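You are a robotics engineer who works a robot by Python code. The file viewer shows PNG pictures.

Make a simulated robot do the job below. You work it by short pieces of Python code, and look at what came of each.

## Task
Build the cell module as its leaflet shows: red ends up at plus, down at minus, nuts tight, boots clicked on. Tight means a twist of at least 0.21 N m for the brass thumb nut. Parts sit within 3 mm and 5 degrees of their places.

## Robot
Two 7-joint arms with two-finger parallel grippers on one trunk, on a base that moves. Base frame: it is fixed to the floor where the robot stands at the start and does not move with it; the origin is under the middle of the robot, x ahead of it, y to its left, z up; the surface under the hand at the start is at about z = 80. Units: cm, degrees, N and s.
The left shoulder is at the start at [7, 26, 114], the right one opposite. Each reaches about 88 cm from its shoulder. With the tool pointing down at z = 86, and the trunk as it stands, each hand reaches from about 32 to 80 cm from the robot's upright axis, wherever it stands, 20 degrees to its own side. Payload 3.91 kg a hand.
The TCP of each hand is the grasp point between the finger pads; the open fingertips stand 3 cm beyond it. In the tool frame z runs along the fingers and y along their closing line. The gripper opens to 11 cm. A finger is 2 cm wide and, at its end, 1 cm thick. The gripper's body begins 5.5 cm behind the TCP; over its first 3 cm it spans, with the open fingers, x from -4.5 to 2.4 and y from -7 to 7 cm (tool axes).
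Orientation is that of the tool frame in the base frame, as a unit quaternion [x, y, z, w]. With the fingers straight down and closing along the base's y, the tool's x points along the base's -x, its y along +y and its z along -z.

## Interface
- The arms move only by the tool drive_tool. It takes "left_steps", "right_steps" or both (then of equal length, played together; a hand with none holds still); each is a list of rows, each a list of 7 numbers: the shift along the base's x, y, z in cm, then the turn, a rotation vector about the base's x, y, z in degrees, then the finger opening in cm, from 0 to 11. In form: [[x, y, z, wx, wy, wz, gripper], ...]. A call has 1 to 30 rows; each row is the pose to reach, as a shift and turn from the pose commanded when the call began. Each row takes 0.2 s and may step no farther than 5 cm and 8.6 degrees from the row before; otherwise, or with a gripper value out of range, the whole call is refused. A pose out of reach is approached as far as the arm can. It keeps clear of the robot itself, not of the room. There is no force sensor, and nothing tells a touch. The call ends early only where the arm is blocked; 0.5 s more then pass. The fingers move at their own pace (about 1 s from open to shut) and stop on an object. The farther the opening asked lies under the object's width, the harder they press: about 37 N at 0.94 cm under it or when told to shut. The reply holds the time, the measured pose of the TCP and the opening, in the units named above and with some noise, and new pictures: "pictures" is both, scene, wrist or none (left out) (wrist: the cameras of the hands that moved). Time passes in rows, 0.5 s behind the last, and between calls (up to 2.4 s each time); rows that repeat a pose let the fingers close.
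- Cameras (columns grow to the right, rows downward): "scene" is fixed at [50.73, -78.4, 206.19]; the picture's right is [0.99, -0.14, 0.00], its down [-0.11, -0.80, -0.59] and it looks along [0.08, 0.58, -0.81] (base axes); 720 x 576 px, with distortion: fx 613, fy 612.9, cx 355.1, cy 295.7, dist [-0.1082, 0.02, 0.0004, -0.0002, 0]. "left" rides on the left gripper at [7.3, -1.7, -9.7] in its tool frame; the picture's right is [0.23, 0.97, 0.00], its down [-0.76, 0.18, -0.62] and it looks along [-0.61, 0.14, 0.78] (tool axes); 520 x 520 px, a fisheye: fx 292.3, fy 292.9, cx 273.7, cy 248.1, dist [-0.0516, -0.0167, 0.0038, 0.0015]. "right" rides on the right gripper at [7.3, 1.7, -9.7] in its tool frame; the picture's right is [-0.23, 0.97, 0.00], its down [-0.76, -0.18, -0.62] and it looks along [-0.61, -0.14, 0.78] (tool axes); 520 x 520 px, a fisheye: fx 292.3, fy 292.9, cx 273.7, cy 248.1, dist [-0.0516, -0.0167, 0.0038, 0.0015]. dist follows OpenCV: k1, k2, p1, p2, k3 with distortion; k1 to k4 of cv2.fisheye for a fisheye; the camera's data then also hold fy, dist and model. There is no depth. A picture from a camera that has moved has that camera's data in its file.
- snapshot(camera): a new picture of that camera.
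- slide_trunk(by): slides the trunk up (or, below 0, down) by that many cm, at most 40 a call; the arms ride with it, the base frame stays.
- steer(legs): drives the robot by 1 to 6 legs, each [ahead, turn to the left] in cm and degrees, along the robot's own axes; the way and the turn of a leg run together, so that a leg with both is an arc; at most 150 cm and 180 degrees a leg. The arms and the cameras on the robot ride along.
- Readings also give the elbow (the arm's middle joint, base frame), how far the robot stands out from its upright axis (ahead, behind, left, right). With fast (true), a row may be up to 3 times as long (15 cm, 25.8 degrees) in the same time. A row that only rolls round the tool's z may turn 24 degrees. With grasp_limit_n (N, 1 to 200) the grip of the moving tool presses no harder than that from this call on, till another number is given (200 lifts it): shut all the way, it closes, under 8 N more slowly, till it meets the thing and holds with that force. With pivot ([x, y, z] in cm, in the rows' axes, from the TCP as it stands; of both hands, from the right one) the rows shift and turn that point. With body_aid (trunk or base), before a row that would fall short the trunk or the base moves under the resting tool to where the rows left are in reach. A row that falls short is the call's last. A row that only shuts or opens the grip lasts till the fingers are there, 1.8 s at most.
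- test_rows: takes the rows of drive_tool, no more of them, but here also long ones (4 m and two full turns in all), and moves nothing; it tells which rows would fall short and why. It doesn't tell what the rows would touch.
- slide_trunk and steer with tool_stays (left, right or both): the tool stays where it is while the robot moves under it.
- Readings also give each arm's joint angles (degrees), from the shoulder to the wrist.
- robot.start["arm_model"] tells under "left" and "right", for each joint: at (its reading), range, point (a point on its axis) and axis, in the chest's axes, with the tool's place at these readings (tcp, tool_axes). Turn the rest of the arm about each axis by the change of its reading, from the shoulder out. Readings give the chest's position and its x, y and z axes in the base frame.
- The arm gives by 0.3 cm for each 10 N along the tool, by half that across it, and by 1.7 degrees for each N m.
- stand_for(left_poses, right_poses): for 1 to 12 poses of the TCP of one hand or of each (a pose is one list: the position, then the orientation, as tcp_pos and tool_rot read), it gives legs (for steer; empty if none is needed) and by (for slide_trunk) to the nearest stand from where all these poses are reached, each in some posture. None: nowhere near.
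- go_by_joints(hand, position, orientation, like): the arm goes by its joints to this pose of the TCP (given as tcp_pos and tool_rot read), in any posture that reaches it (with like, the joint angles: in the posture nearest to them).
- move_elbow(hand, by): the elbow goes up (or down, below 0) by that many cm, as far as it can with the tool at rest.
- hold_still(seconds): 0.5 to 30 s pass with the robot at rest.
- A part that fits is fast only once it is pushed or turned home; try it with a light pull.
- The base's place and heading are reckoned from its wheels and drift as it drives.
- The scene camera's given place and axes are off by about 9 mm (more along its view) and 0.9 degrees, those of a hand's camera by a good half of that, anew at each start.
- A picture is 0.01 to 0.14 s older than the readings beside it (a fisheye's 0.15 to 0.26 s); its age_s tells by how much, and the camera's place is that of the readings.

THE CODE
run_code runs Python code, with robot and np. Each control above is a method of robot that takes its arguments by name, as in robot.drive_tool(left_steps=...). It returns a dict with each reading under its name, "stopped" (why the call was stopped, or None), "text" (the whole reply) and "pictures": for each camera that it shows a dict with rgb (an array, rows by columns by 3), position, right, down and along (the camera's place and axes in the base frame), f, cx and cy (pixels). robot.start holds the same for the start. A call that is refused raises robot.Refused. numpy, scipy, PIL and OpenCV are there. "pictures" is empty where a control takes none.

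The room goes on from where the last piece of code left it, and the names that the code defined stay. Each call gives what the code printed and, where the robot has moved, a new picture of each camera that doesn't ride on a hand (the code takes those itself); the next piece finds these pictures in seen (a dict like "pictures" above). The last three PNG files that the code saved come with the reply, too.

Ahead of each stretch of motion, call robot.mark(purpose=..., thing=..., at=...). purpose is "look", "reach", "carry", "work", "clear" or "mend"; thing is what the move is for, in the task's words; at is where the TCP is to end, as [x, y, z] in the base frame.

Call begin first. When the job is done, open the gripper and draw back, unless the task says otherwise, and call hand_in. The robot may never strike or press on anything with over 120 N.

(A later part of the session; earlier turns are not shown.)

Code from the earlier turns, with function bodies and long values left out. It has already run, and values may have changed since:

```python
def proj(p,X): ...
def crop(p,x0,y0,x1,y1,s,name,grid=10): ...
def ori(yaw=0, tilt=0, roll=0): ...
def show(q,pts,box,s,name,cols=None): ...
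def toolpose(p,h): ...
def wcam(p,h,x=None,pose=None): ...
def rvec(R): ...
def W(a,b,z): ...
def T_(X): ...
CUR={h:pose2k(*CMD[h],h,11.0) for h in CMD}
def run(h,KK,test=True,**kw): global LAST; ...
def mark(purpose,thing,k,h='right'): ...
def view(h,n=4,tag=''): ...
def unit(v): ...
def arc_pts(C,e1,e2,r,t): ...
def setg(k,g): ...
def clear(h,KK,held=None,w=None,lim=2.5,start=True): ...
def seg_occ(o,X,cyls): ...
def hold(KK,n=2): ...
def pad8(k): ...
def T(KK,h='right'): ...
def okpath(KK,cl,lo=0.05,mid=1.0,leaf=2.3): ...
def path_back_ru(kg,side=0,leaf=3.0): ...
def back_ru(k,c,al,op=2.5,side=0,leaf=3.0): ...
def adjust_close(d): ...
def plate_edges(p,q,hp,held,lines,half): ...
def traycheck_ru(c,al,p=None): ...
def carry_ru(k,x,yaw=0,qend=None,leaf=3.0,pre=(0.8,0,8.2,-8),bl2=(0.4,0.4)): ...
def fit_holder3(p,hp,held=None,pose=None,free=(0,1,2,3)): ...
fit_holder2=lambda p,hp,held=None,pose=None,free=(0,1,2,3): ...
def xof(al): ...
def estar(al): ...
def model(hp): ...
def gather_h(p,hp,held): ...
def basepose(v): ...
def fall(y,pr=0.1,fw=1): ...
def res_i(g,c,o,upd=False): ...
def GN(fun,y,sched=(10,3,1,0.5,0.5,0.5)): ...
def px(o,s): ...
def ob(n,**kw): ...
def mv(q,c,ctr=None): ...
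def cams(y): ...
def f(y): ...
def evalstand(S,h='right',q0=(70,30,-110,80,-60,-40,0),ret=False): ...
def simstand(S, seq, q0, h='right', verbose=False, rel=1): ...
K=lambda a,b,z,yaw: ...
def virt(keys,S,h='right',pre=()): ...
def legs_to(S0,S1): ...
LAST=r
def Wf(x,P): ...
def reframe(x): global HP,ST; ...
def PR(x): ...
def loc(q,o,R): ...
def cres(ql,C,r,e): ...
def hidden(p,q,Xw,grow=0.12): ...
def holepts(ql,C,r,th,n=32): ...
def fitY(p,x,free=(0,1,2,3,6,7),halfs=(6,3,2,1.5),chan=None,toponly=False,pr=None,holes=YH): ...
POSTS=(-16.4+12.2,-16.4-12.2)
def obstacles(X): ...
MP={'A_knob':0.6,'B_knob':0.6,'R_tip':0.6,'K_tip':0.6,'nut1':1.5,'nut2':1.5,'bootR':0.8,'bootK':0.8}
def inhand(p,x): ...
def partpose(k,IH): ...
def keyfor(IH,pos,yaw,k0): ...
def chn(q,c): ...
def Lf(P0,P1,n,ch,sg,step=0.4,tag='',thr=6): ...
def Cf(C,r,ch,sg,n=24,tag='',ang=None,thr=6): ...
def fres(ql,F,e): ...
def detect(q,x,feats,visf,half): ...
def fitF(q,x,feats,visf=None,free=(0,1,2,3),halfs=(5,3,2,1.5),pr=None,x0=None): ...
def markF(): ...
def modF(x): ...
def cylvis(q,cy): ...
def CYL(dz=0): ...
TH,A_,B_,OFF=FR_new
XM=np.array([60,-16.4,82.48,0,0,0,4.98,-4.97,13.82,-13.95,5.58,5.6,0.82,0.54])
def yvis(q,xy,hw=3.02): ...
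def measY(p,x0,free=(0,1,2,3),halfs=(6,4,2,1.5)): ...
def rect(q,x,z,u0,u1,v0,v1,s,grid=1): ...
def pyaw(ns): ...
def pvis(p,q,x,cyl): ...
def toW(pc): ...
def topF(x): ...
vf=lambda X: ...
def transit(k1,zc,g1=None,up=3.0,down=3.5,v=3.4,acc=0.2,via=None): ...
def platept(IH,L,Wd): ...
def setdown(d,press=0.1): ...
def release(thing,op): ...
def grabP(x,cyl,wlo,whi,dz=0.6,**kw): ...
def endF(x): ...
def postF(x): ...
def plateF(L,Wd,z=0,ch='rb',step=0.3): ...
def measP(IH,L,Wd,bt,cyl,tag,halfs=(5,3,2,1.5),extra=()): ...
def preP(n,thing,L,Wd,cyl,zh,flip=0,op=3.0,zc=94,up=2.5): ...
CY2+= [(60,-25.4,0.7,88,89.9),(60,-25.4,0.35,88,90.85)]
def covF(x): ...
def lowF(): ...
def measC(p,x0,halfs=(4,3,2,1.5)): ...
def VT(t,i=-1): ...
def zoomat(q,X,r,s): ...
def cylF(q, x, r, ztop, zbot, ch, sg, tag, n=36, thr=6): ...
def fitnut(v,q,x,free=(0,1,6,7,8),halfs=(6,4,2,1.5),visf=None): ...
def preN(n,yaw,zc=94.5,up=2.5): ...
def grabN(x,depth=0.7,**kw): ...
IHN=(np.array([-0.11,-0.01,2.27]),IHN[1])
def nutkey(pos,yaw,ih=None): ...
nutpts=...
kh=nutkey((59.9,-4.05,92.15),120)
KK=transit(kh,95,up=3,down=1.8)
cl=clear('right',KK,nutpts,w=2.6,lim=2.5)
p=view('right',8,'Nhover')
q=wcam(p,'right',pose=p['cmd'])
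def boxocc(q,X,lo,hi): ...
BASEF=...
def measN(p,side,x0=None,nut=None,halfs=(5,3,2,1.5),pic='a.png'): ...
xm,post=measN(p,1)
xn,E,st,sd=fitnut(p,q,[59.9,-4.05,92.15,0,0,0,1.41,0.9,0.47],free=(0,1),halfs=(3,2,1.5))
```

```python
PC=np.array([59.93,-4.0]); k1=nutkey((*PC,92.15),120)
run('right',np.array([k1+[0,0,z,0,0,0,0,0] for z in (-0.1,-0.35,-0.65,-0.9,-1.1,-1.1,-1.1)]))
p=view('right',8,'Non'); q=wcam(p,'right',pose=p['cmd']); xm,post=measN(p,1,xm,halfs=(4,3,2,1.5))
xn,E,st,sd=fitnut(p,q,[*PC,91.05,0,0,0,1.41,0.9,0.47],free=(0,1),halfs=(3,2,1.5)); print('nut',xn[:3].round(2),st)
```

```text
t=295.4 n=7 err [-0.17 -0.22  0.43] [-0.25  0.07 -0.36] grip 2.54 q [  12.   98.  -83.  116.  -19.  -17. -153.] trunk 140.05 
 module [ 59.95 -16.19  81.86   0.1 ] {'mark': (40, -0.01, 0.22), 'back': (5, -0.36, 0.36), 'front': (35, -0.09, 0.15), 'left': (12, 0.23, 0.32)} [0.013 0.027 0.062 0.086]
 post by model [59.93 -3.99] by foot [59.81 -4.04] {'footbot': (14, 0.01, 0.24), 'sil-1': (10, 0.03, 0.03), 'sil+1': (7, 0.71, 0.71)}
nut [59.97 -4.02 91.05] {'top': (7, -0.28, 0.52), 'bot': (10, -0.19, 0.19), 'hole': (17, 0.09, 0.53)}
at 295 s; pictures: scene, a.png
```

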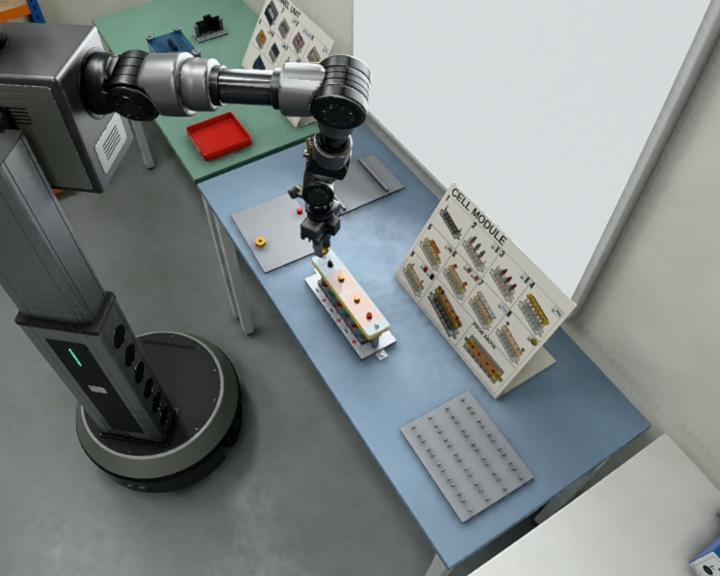

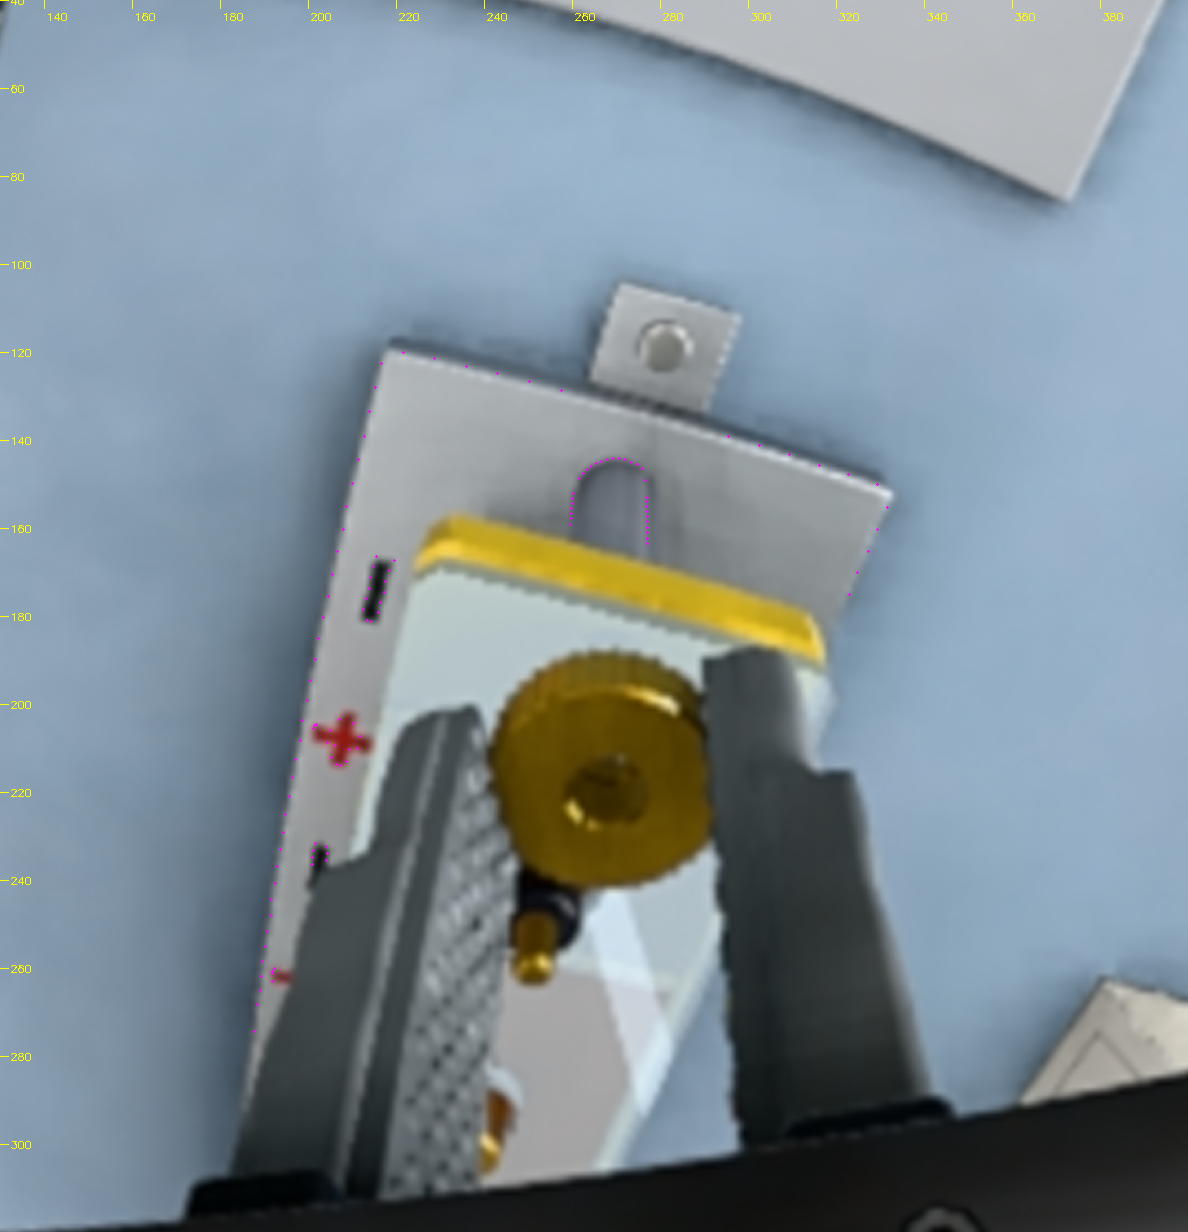

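```python
def yaws(y0,y1,step=23.5):
    D=abs(y1-y0); n=2
    while True:
        sp=np.minimum(1,np.minimum((np.arange(n)+1)*0.55,(n-np.arange(n))*0.55))
        if sp.sum()*step>=D: break
        n+=1
    return y0+(y1-y0)*np.cumsum(sp)/sp.sum()
mark('work','brass thumb nut',CUR['right'])
KK=hold(np.array([nutkey((*PC,91.07),y) for y in yaws(120,-180)]),1); print(len(KK))
try: run('right',KK)
except robot.Refused as e: print('refused',e)
p=view('right',8,'Nt1'); q=wcam(p,'right',pose=p['cmd']); crop(q,130,40,400,320,4.4,'b.png',20)
```

```text
15
t=298.6 n=15 err [-0.17 -0.48  0.2 ] [-0.36 -0.03 -0.37] grip 2.54 q [ 19.  97. -91. 115. -20. -17. 146.] trunk 140.42
at 299 s; pictures: scene, b.png
```

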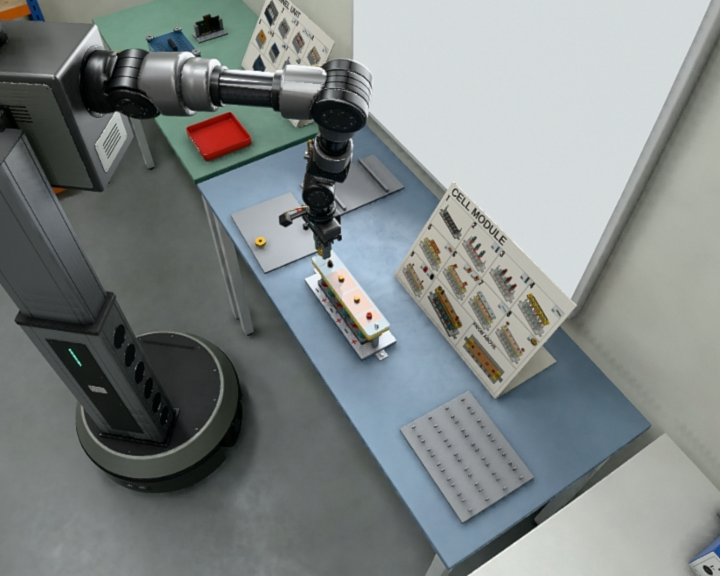

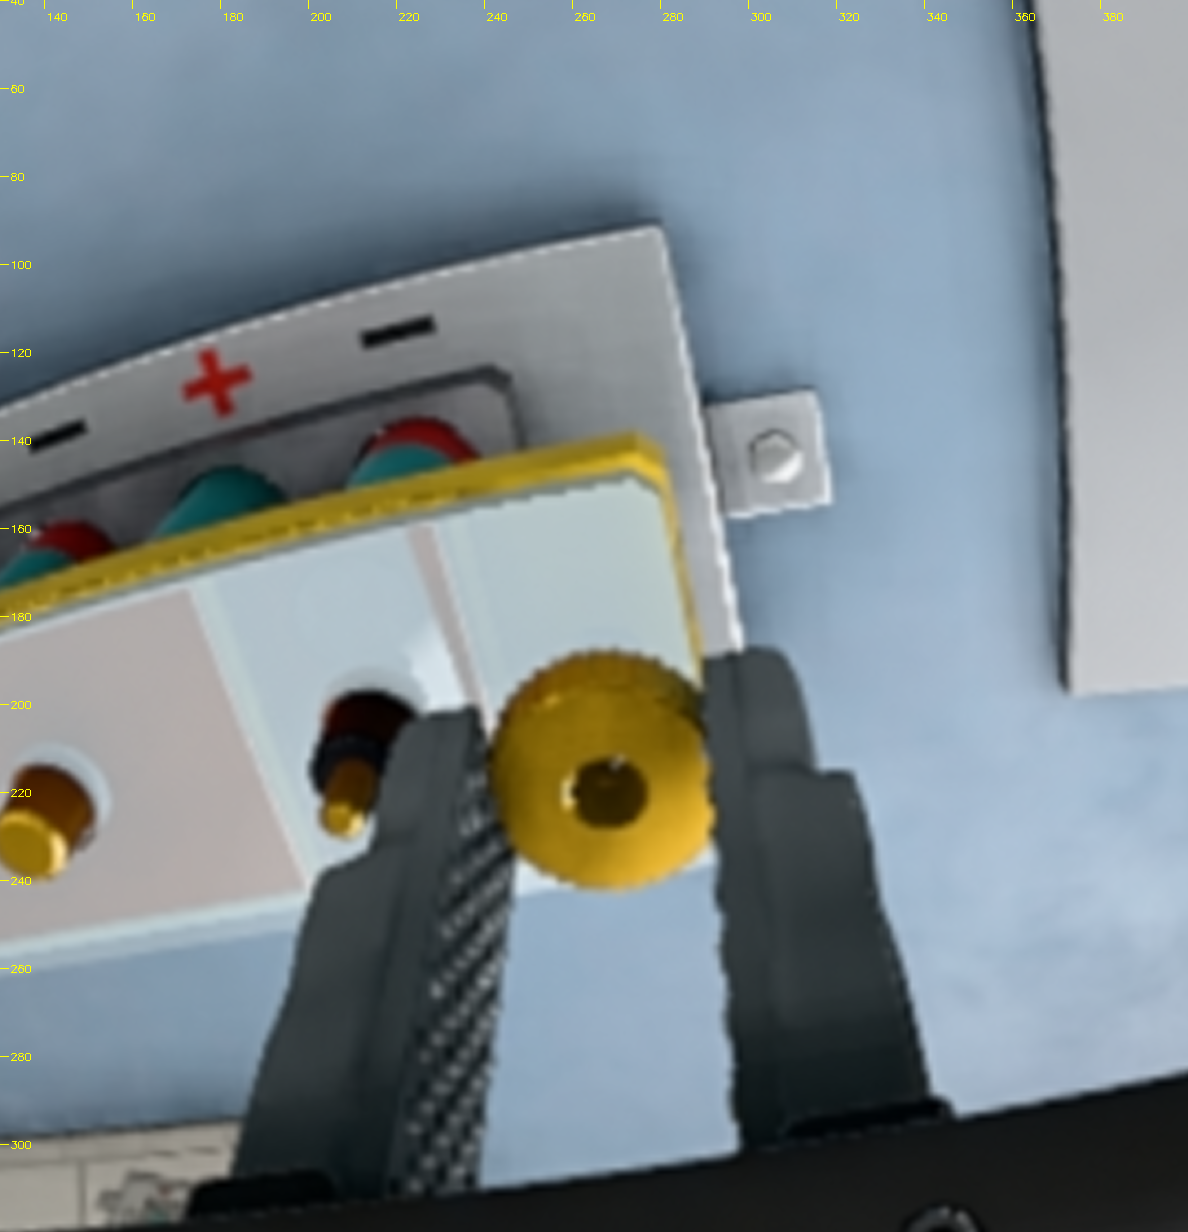

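```python
xm1,post=measN(p,1,np.array([59.95,-16.1,82.1,0.1,0,0]),halfs=(6,4,3,2,1.5))
def nutz(p,post,z0):
    # the nut is on the post's axis: its picture gives its height
    q=wcam(p,'right',pose=p['cmd']); xn,E,st,sd=fitnut(p,q,[post[0],post[1],z0,0,0,0,1.41,0.9,0.47],free=(0,1),halfs=(4,3,2,1.5))
    c=T_(q['position']); d=xn[:3]-c; s=(d[:2]@(post[:2]-c[:2]))/(d[:2]@d[:2]); return xn[:3],c+s*d
for t,xm_ in (('Non',xm),('Nt1',xm1)):
    v,q_=VT(t); po=T_(PR(xm_)[0]+PR(xm_)[1]@[0,12.2,0]); xn,xa=nutz(v,po,v['k'][2]+0.73); print(t,'nut',xn.round(2),'post',po[:2].round(2),'height over sockets: by grip',(xn[2]-xm_[2]).round(2),'by axis',(xa[2]-xm_[2]).round(2))
```

```text
module [ 59.47 -16.03  82.35  -1.86] {'mark': (104, -0.12, 0.25), 'front': (55, 0.17, 0.17), 'left': (10, 0.09, 0.11), 'right': (6, -0.99, 0.99)} [0.006 0.013 0.03  0.036]
 post by model [59.86 -3.84] by foot [59.86 -3.84] {}
Non nut [59.98 -4.01 91.05] post [59.93 -3.99] height over sockets: by grip 9.19 by axis 9.24
Nt1 nut [59.99 -3.99 91.07] post [59.86 -3.84] height over sockets: by grip 8.72 by axis 8.96
at 299 s; pictures: a.png
```

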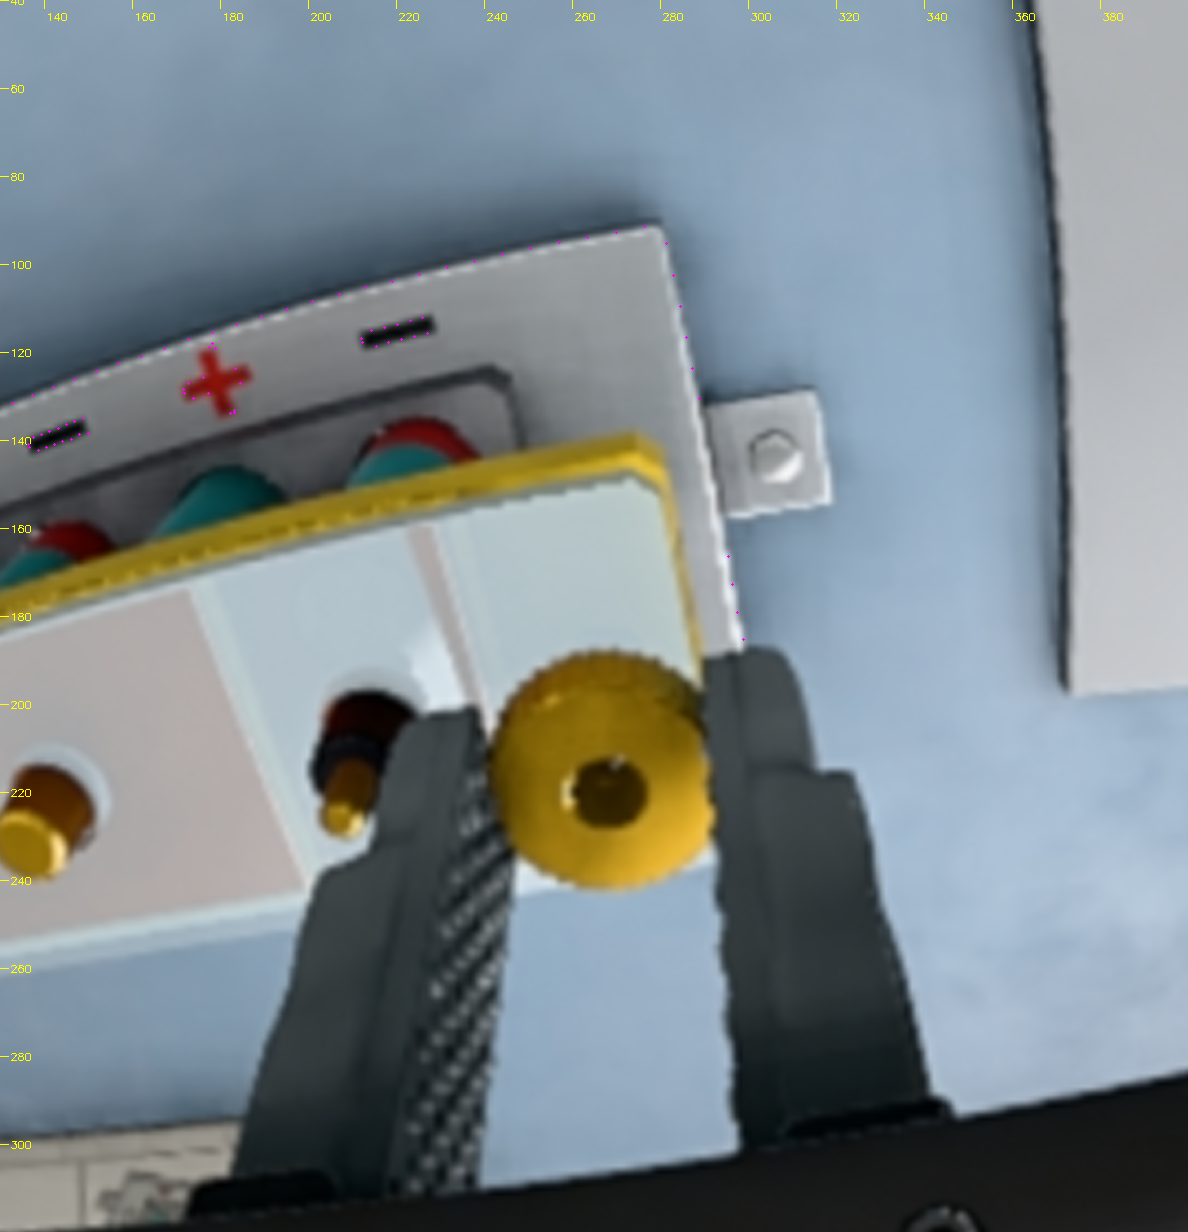

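```python
p=view('right',8,'Nt1'); xm1,post=measN(p,1,np.array([59.9,-16.1,82.2,0,0,0]),halfs=(6,4,3,2,1.5))
xn,xa=nutz(p,post,p['k'][2]+0.73); print('nut',xn.round(2),'height: by grip',(xn[2]-xm1[2]).round(2),'by axis',(xa[2]-xm1[2]).round(2))
t,R=toolpose(p,'right'); dp=t-p['cmd'][0]; print(np.array([dp@A_,dp@B_,dp[2]]).round(2),rvec(R@p['cmd'][1].T).round(2))
```

```text
module [ 59.47 -16.03  82.34  -1.86] {'mark': (104, -0.13, 0.25), 'front': (55, 0.17, 0.17), 'left': (10, 0.08, 0.11), 'right': (6, -0.96, 0.96)} [0.006 0.013 0.03  0.036]
 post by model [59.86 -3.84] by foot [59.86 -3.84] {}
nut [59.98 -3.98 91.07] height: by grip 8.73 by axis 8.97
[-0.13 -0.28  0.12] [-0.38 -0.19 -0.5 ]
at 299 s; pictures: a.png
```

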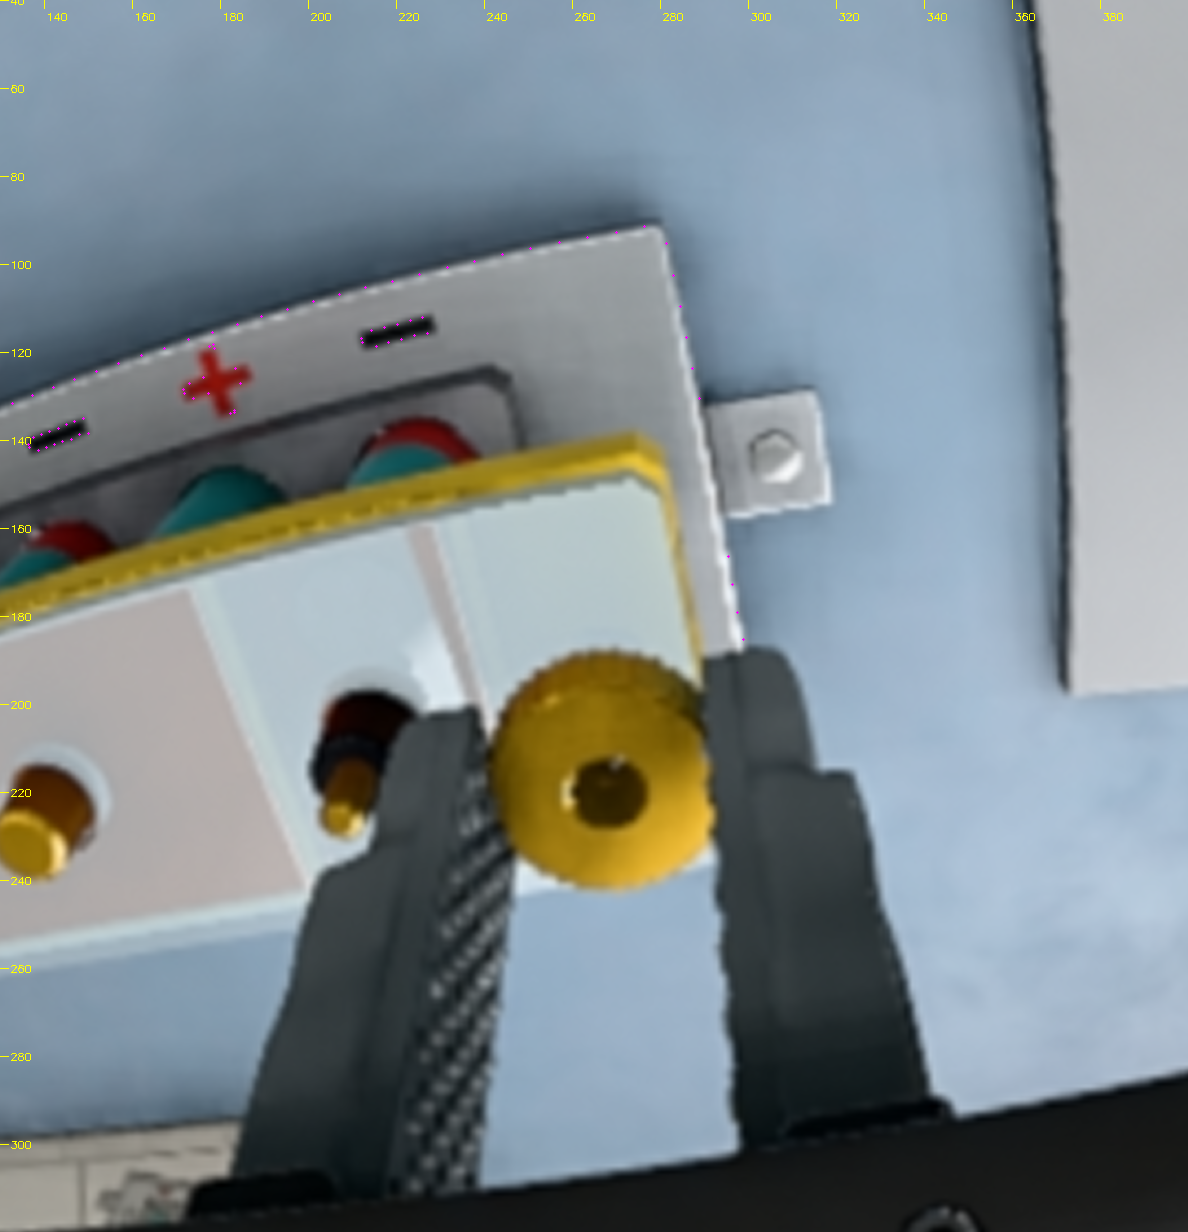

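```python
LAST=robot.hold_still(seconds=0.5)
p=view('right',8,'Nt1'); xm1,post=measN(p,1,np.array([59.9,-16.1,82.2,0,0,0]),halfs=(6,4,3,2,1.5))
xn,xa=nutz(p,post,p['k'][2]+0.73); print('nut',xn.round(2),'height: by grip',(xn[2]-xm1[2]).round(2),'by axis',(xa[2]-xm1[2]).round(2))
t,R=toolpose(p,'right'); dp=t-p['cmd'][0]; print(np.array([dp@A_,dp@B_,dp[2]]).round(2),rvec(R@p['cmd'][1].T).round(2))
def overlay(p,xm,nutc=None,box=(130,120,360,290),s=6,name='b.png'):
    q=wcam(p,'right',pose=p['cmd']); o,R=PR(xm); ang=np.arange(24)*np.pi/12; P=[]
    for z,hw,L in ((4.45,2.93,13.45),(5.55,2.93,13.45),(6.64,2.94,13.45)):
        for sg in (-1,1): P+=[np.linspace([sg*hw,-L,z],[sg*hw,L,z],70),np.linspace([-hw,sg*L,z],[hw,sg*L,z],16)]
    for sg in (-1,1): P+=[arc_pts(np.array([0,sg*9,8.3]),np.array([1.,0,0]),np.array([0,1.,0]),0.3,ang[::2]),arc_pts(np.array([0,sg*3.6,7.38]),np.array([1.,0,0]),np.array([0,1.,0]),0.62,ang[::2])]
    P=[proj(q,o+X@R.T) for X in P]
    if nutc is not None: P.append(proj(q,arc_pts(W(*nutc),A_,B_,1.41,ang)))
    show(q,P,box,s,name)
overlay(p,xm1,np.r_[post[:2],xa[2]])
```

```text
module [ 59.85 -16.05  82.38  -0.07] {'mark': (104, -0.06, 0.24), 'front': (55, 0.18, 0.18), 'left': (9, 0.21, 0.21), 'right': (6, -1.06, 1.06)} [0.007 0.014 0.034 0.035]
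 post by model [59.86 -3.85] by foot [59.86 -3.85] {}
nut [59.98 -3.98 91.07] height: by grip 8.69 by axis 8.92
[-0.27 -0.3   0.14] [-0.38 -0.13 -0.24]
at 299 s; pictures: scene, a.png, b.png
```

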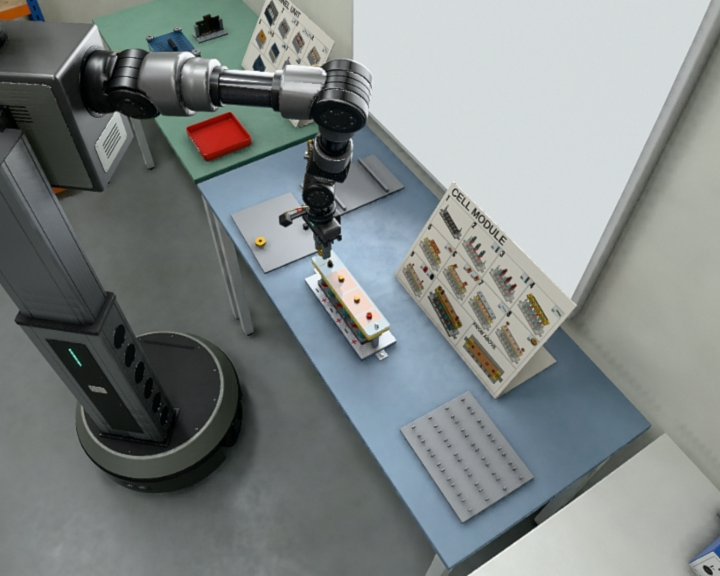

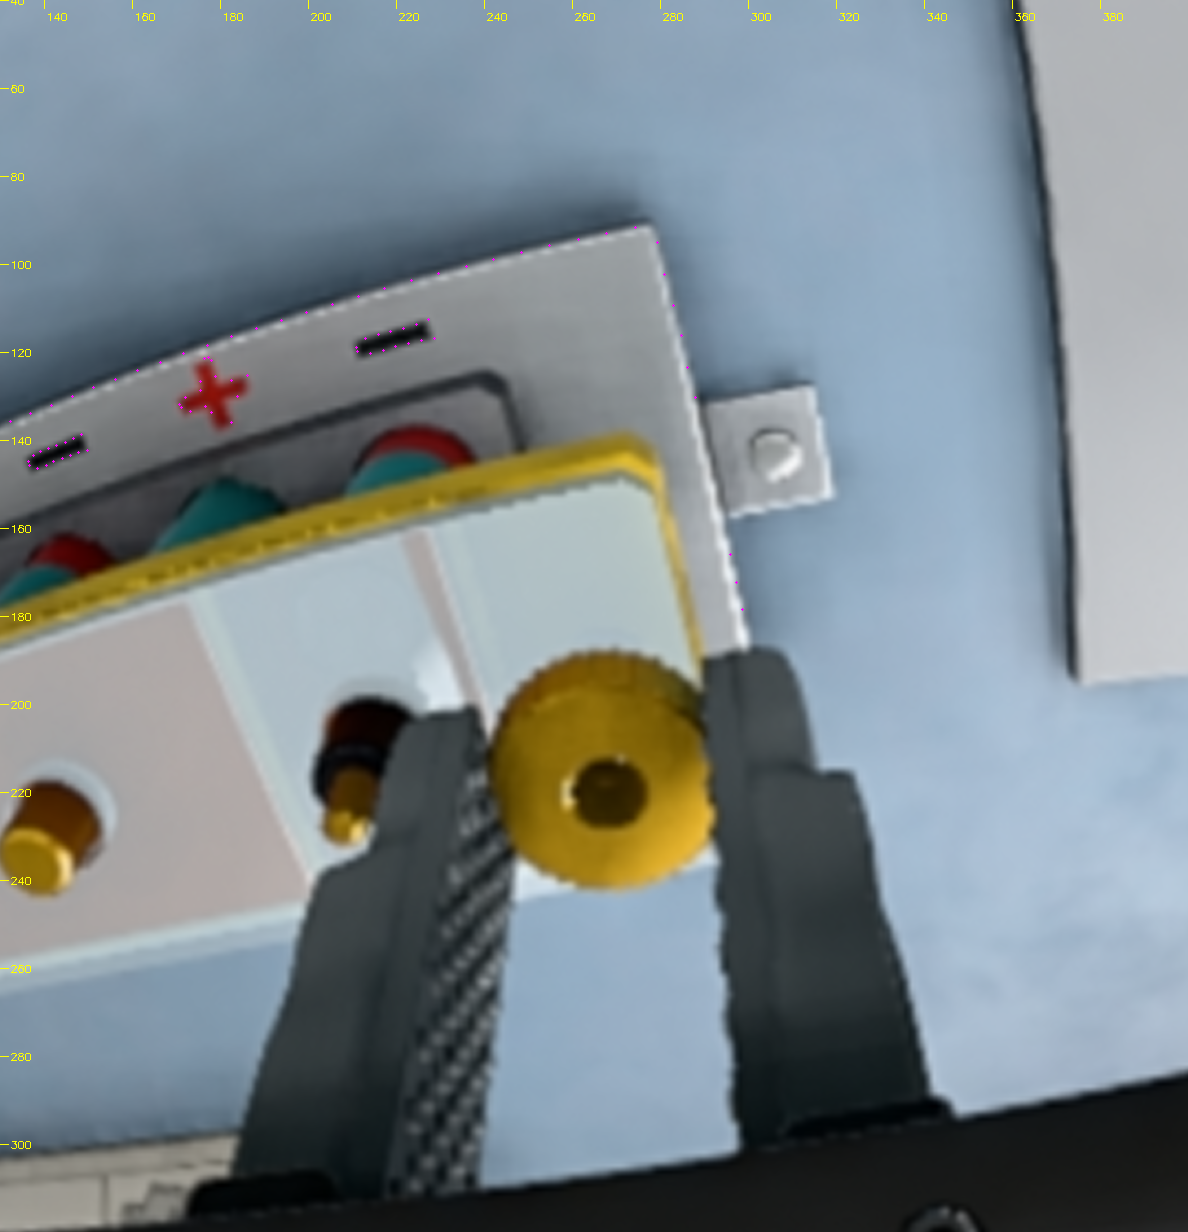

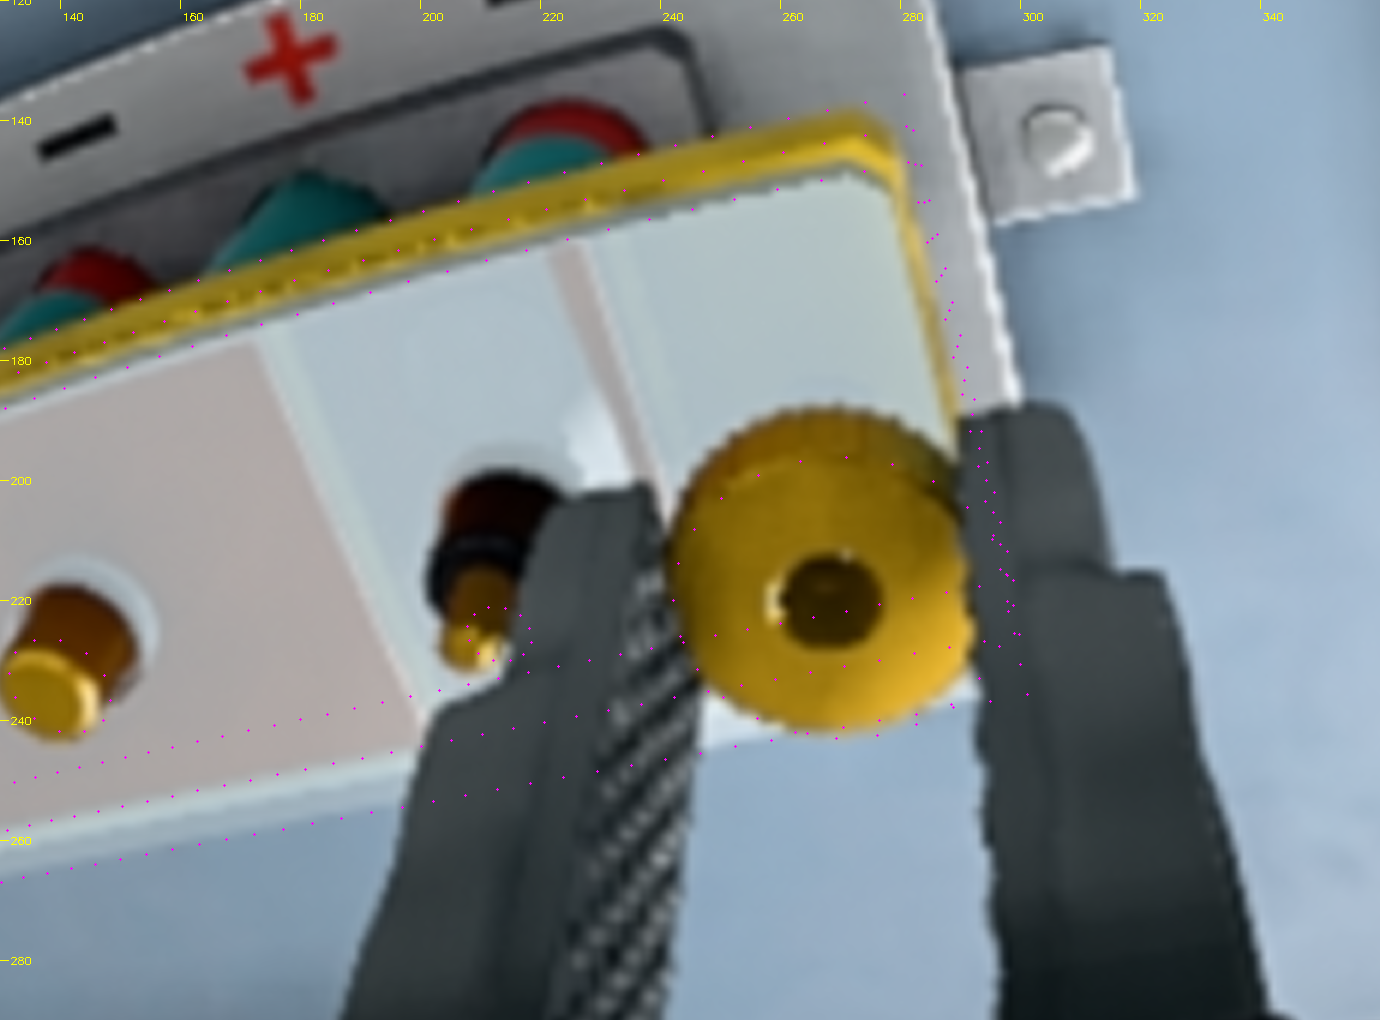

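```python
def topfit(p,x0,side,halfs=(4,3,2,1.5)):
    # cover top edges (origin at the cover's top centre), then the nut's height over it
    q=wcam(p,'right',pose=p['cmd']); x0=np.array(x0,float); c=T_(q['position']); sn=np.sign(c[0]-60)
    F=[Lf([sn*2.94,-13,0],[sn*2.94,13,0],[sn,0,0],'B',-1,0.3,'near',5),Lf([-sn*2.94,-13,0],[-sn*2.94,13,0],[-sn,0,0],'R',-1,0.3,'far',3),Lf([-2.4,side*13.42,0],[2.4,side*13.42,0],[0,side,0],'B',-1,0.3,'end',5)]
    d0=x0[:3]-[60,-16.4,89.12]; cy=[(60+d0[0],POSTS[side<0]+d0[1],1.55,89,91.5)]+[(a+d0[0],b+d0[1],r+0.1,z0,z1) for a,b,r,z0,z1 in CY2[2:]]
    x,E,st,sd=fitF(q,x0,F,lambda X:~hidden(p,q,X)&~seg_occ(q['position'],X,cy)&(np.abs(T_(X)[:,1]-c[1])<12),halfs=halfs,pr=np.array([0,0,2,0,0,0]))
    o,R=PR(x); post=T_(o+R@[0,side*12.2,0]); xn,xa=nutz(p,post,p['k'][2]+0.65)
    print(' cover',x[:4].round(2),st,'\n post',post[:2].round(2),'nut',xa.round(2),'over cover',(xa[2]-x[2]).round(2)); show(q,E+[proj(q,arc_pts(W(*xa),A_,B_,1.41,np.arange(24)*np.pi/12))],(130,120,400,300),5,'a.png'); return x,xa
xt,xa=topfit(p,[59.9,-16.2,88.95,0,0,0],1)
def rewind(ztop,pc,y0=120,depth=0.62,op=3.3,lift=91.15,**kw):
    k0=setg(CUR['right'],op); ys=yaws(k0[3],y0); zg=ztop-depth; rows=[k0,np.r_[k0[:2],max(lift,k0[2]),k0[3:]]]
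    for y in ys:
        s=np.clip((y0-y)/45,0,1); rows.append(np.array([*pc,zg+(max(lift,zg)-zg)*s,y,0,-180,op,0]))
    rows+=[rows[-1],rows[-1],setg(rows[-1],0)]; return run('right',np.array(rows),**kw)
def stroke(y1,dz,nh=2,**kw):
    k0=CUR['right'].copy(); ys=yaws(k0[3],y1)
    r=run('right',hold(np.array([np.r_[k0[:2],k0[2]+dz*(y-k0[3])/(y1-k0[3]),y,k0[4:]] for y in ys]),nh),**kw); return r
rewind(91.08,PC); stroke(-180,-0.33,3)
p=view('right',8,'Nt2'); xt,xa=topfit(p,xt,1)
```

```text
cover [ 59.86 -16.26  88.86  -0.19] {'near': (35, -0.01, 0.12), 'far': (13, -0.03, 0.08), 'end': (5, 0.05, 0.12)} 
 post [59.9  -4.06] nut [59.93 -3.97 91.15] over cover 2.29
Traceback (most recent call last):
  File "code190", line 19, in <module>
    rewind(91.08,PC); stroke(-180,-0.33,3)
    ~~~~~~^^^^^^^^^^
  File "code190", line 15, in rewind
    rows+=[rows[-1],rows[-1],setg(rows[-1],0)]; return run('right',np.array(rows),**kw)
                                                       ~~~^^^^^^^^^^^^^^^^^^^^^^^^^^^^^
  File "code31", line 50, in run
    r=robot.drive_tool(**{h+'_steps':rows},**kw); LAST=r
Refused: row 15 steps farther than a row can; nothing moved
at 299 s; pictures: scene, a.png
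```

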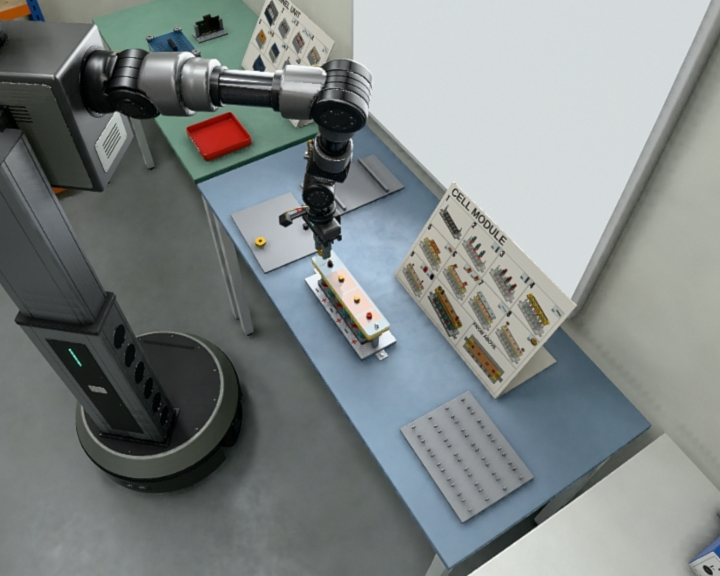

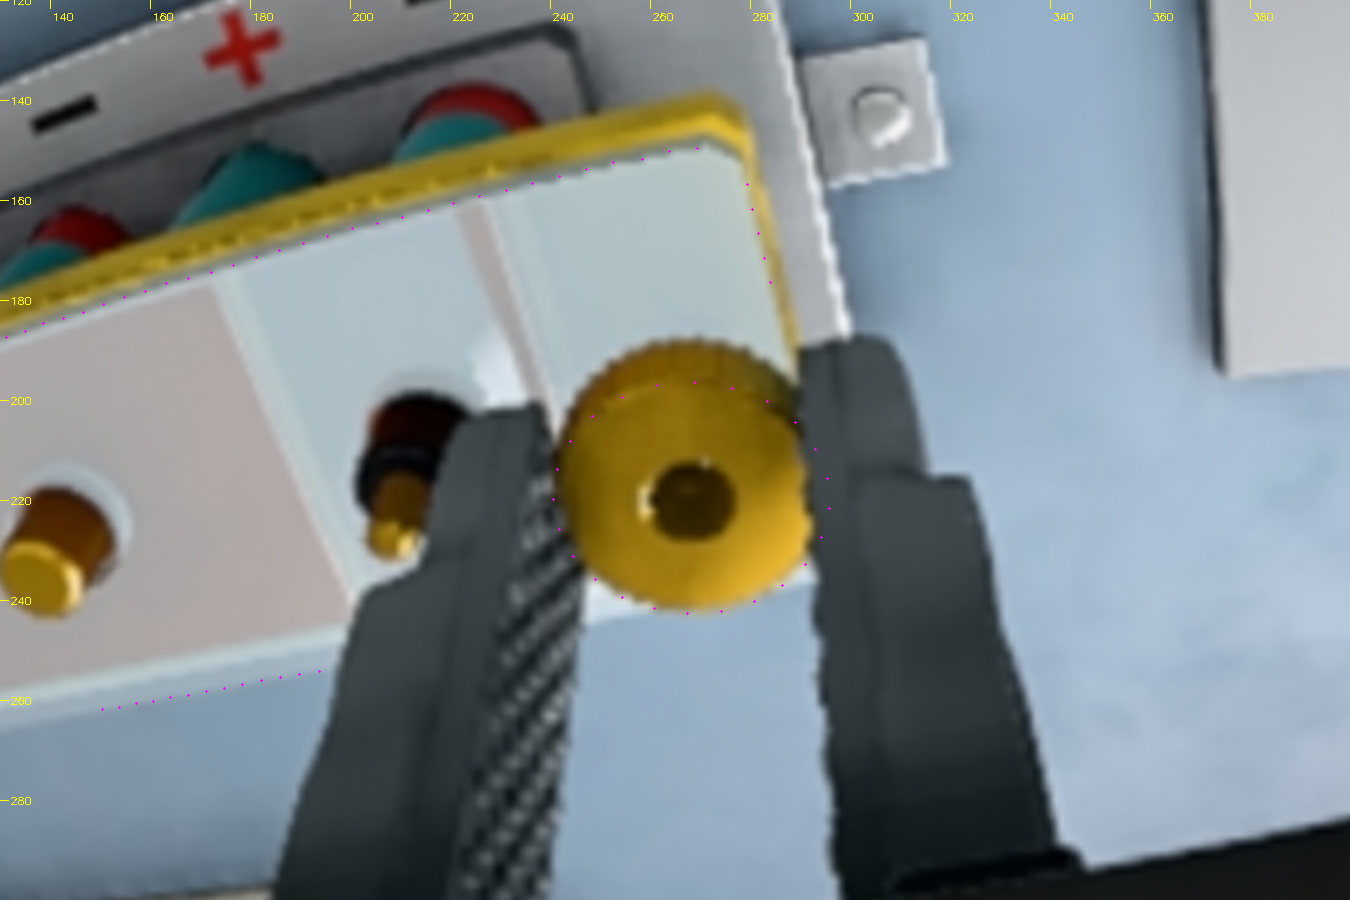

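```python
def rewind(ztop,pc,y0=120,depth=0.62,op=3.3,lift=91.15,**kw):
    k0=setg(CUR['right'],op); zg=ztop-depth; zl=max(lift,zg); rows=[k0,np.array([*pc,zl,k0[3]+4,0,-180,op,0])]
    rows+=[np.array([*pc,zl,y,0,-180,op,0]) for y in np.linspace(k0[3]+4,y0-8,int(np.ceil((y0-12-k0[3])/23.8))+1)[1:]]
    kg=np.array([*pc,zg,y0,0,-180,op,0]); rows+=[kg+[0,0,0.35*(zl-zg),0,0,0,0,0],kg,kg,setg(kg,0)]; return run('right',np.array(rows),**kw)
rewind(91.12,PC); stroke(-180,-0.33,3)
p=view('right',8,'Nt2'); xt,xa=topfit(p,xt,1)
```

```text
t=304.2 n=19 err [-0.26 -0.3   0.3 ] [-0.17  0.16 -0.33] grip 2.72 q [  10.   98.  -83.  115.  -18.  -17. -153.] trunk 140.28 
t=307.7 n=17 err [-0.25 -0.36  0.37] [-0.03 -0.11 -0.37] grip 2.72 q [ 23.  97. -94. 114. -20. -17. 146.] trunk 140.63 
 cover [ 60.02 -16.2   88.63   0.02] {'near': (36, 0.01, 0.16), 'far': (13, 0.01, 0.08), 'end': (5, -0.01, 0.02)} 
 post [60.02 -4.  ] nut [60.04 -3.91 90.37] over cover 1.74
at 308 s; pictures: scene, a.png
```

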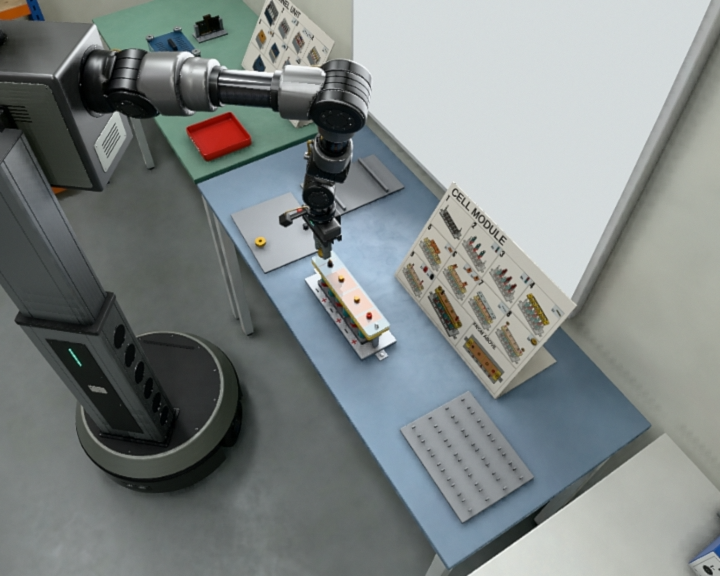

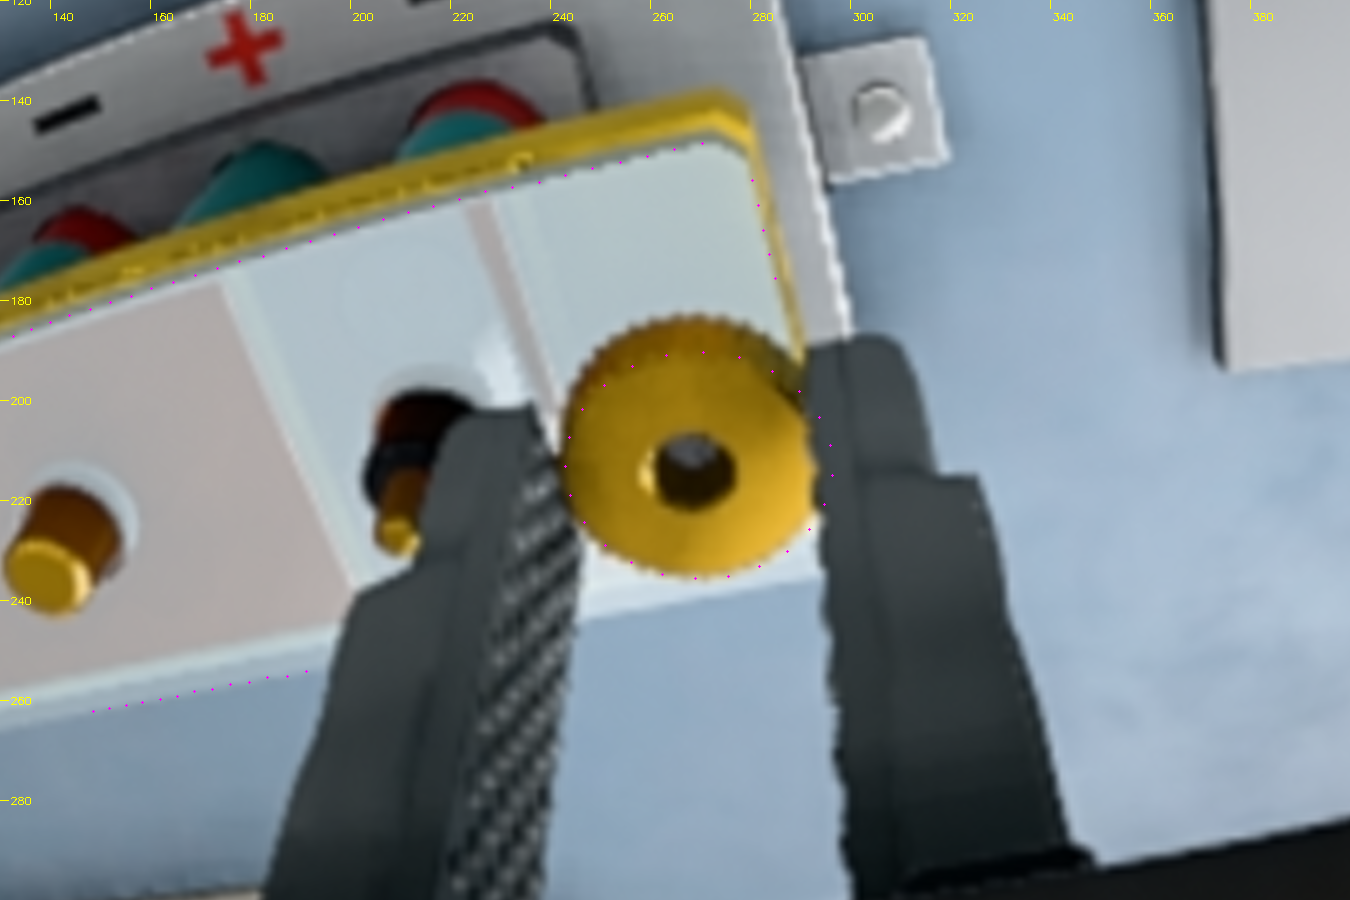

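```python
import inspect
p=view('right',8,'n2c'); xt,xa=topfit(p,xt,1)
from PIL import Image
Image.fromarray(np.clip(p['rgb'],0,255).astype(np.uint8)).resize((1040,1040),Image.LANCZOS).save('b.png')
```

```text
cover [ 60.02 -16.2   88.63   0.03] {'near': (36, 0.02, 0.14), 'far': (13, 0.02, 0.08), 'end': (5, -0.02, 0.03)} 
 post [60.01 -4.  ] nut [60.04 -3.91 90.37] over cover 1.74
at 308 s; pictures: a.png, b.png
```

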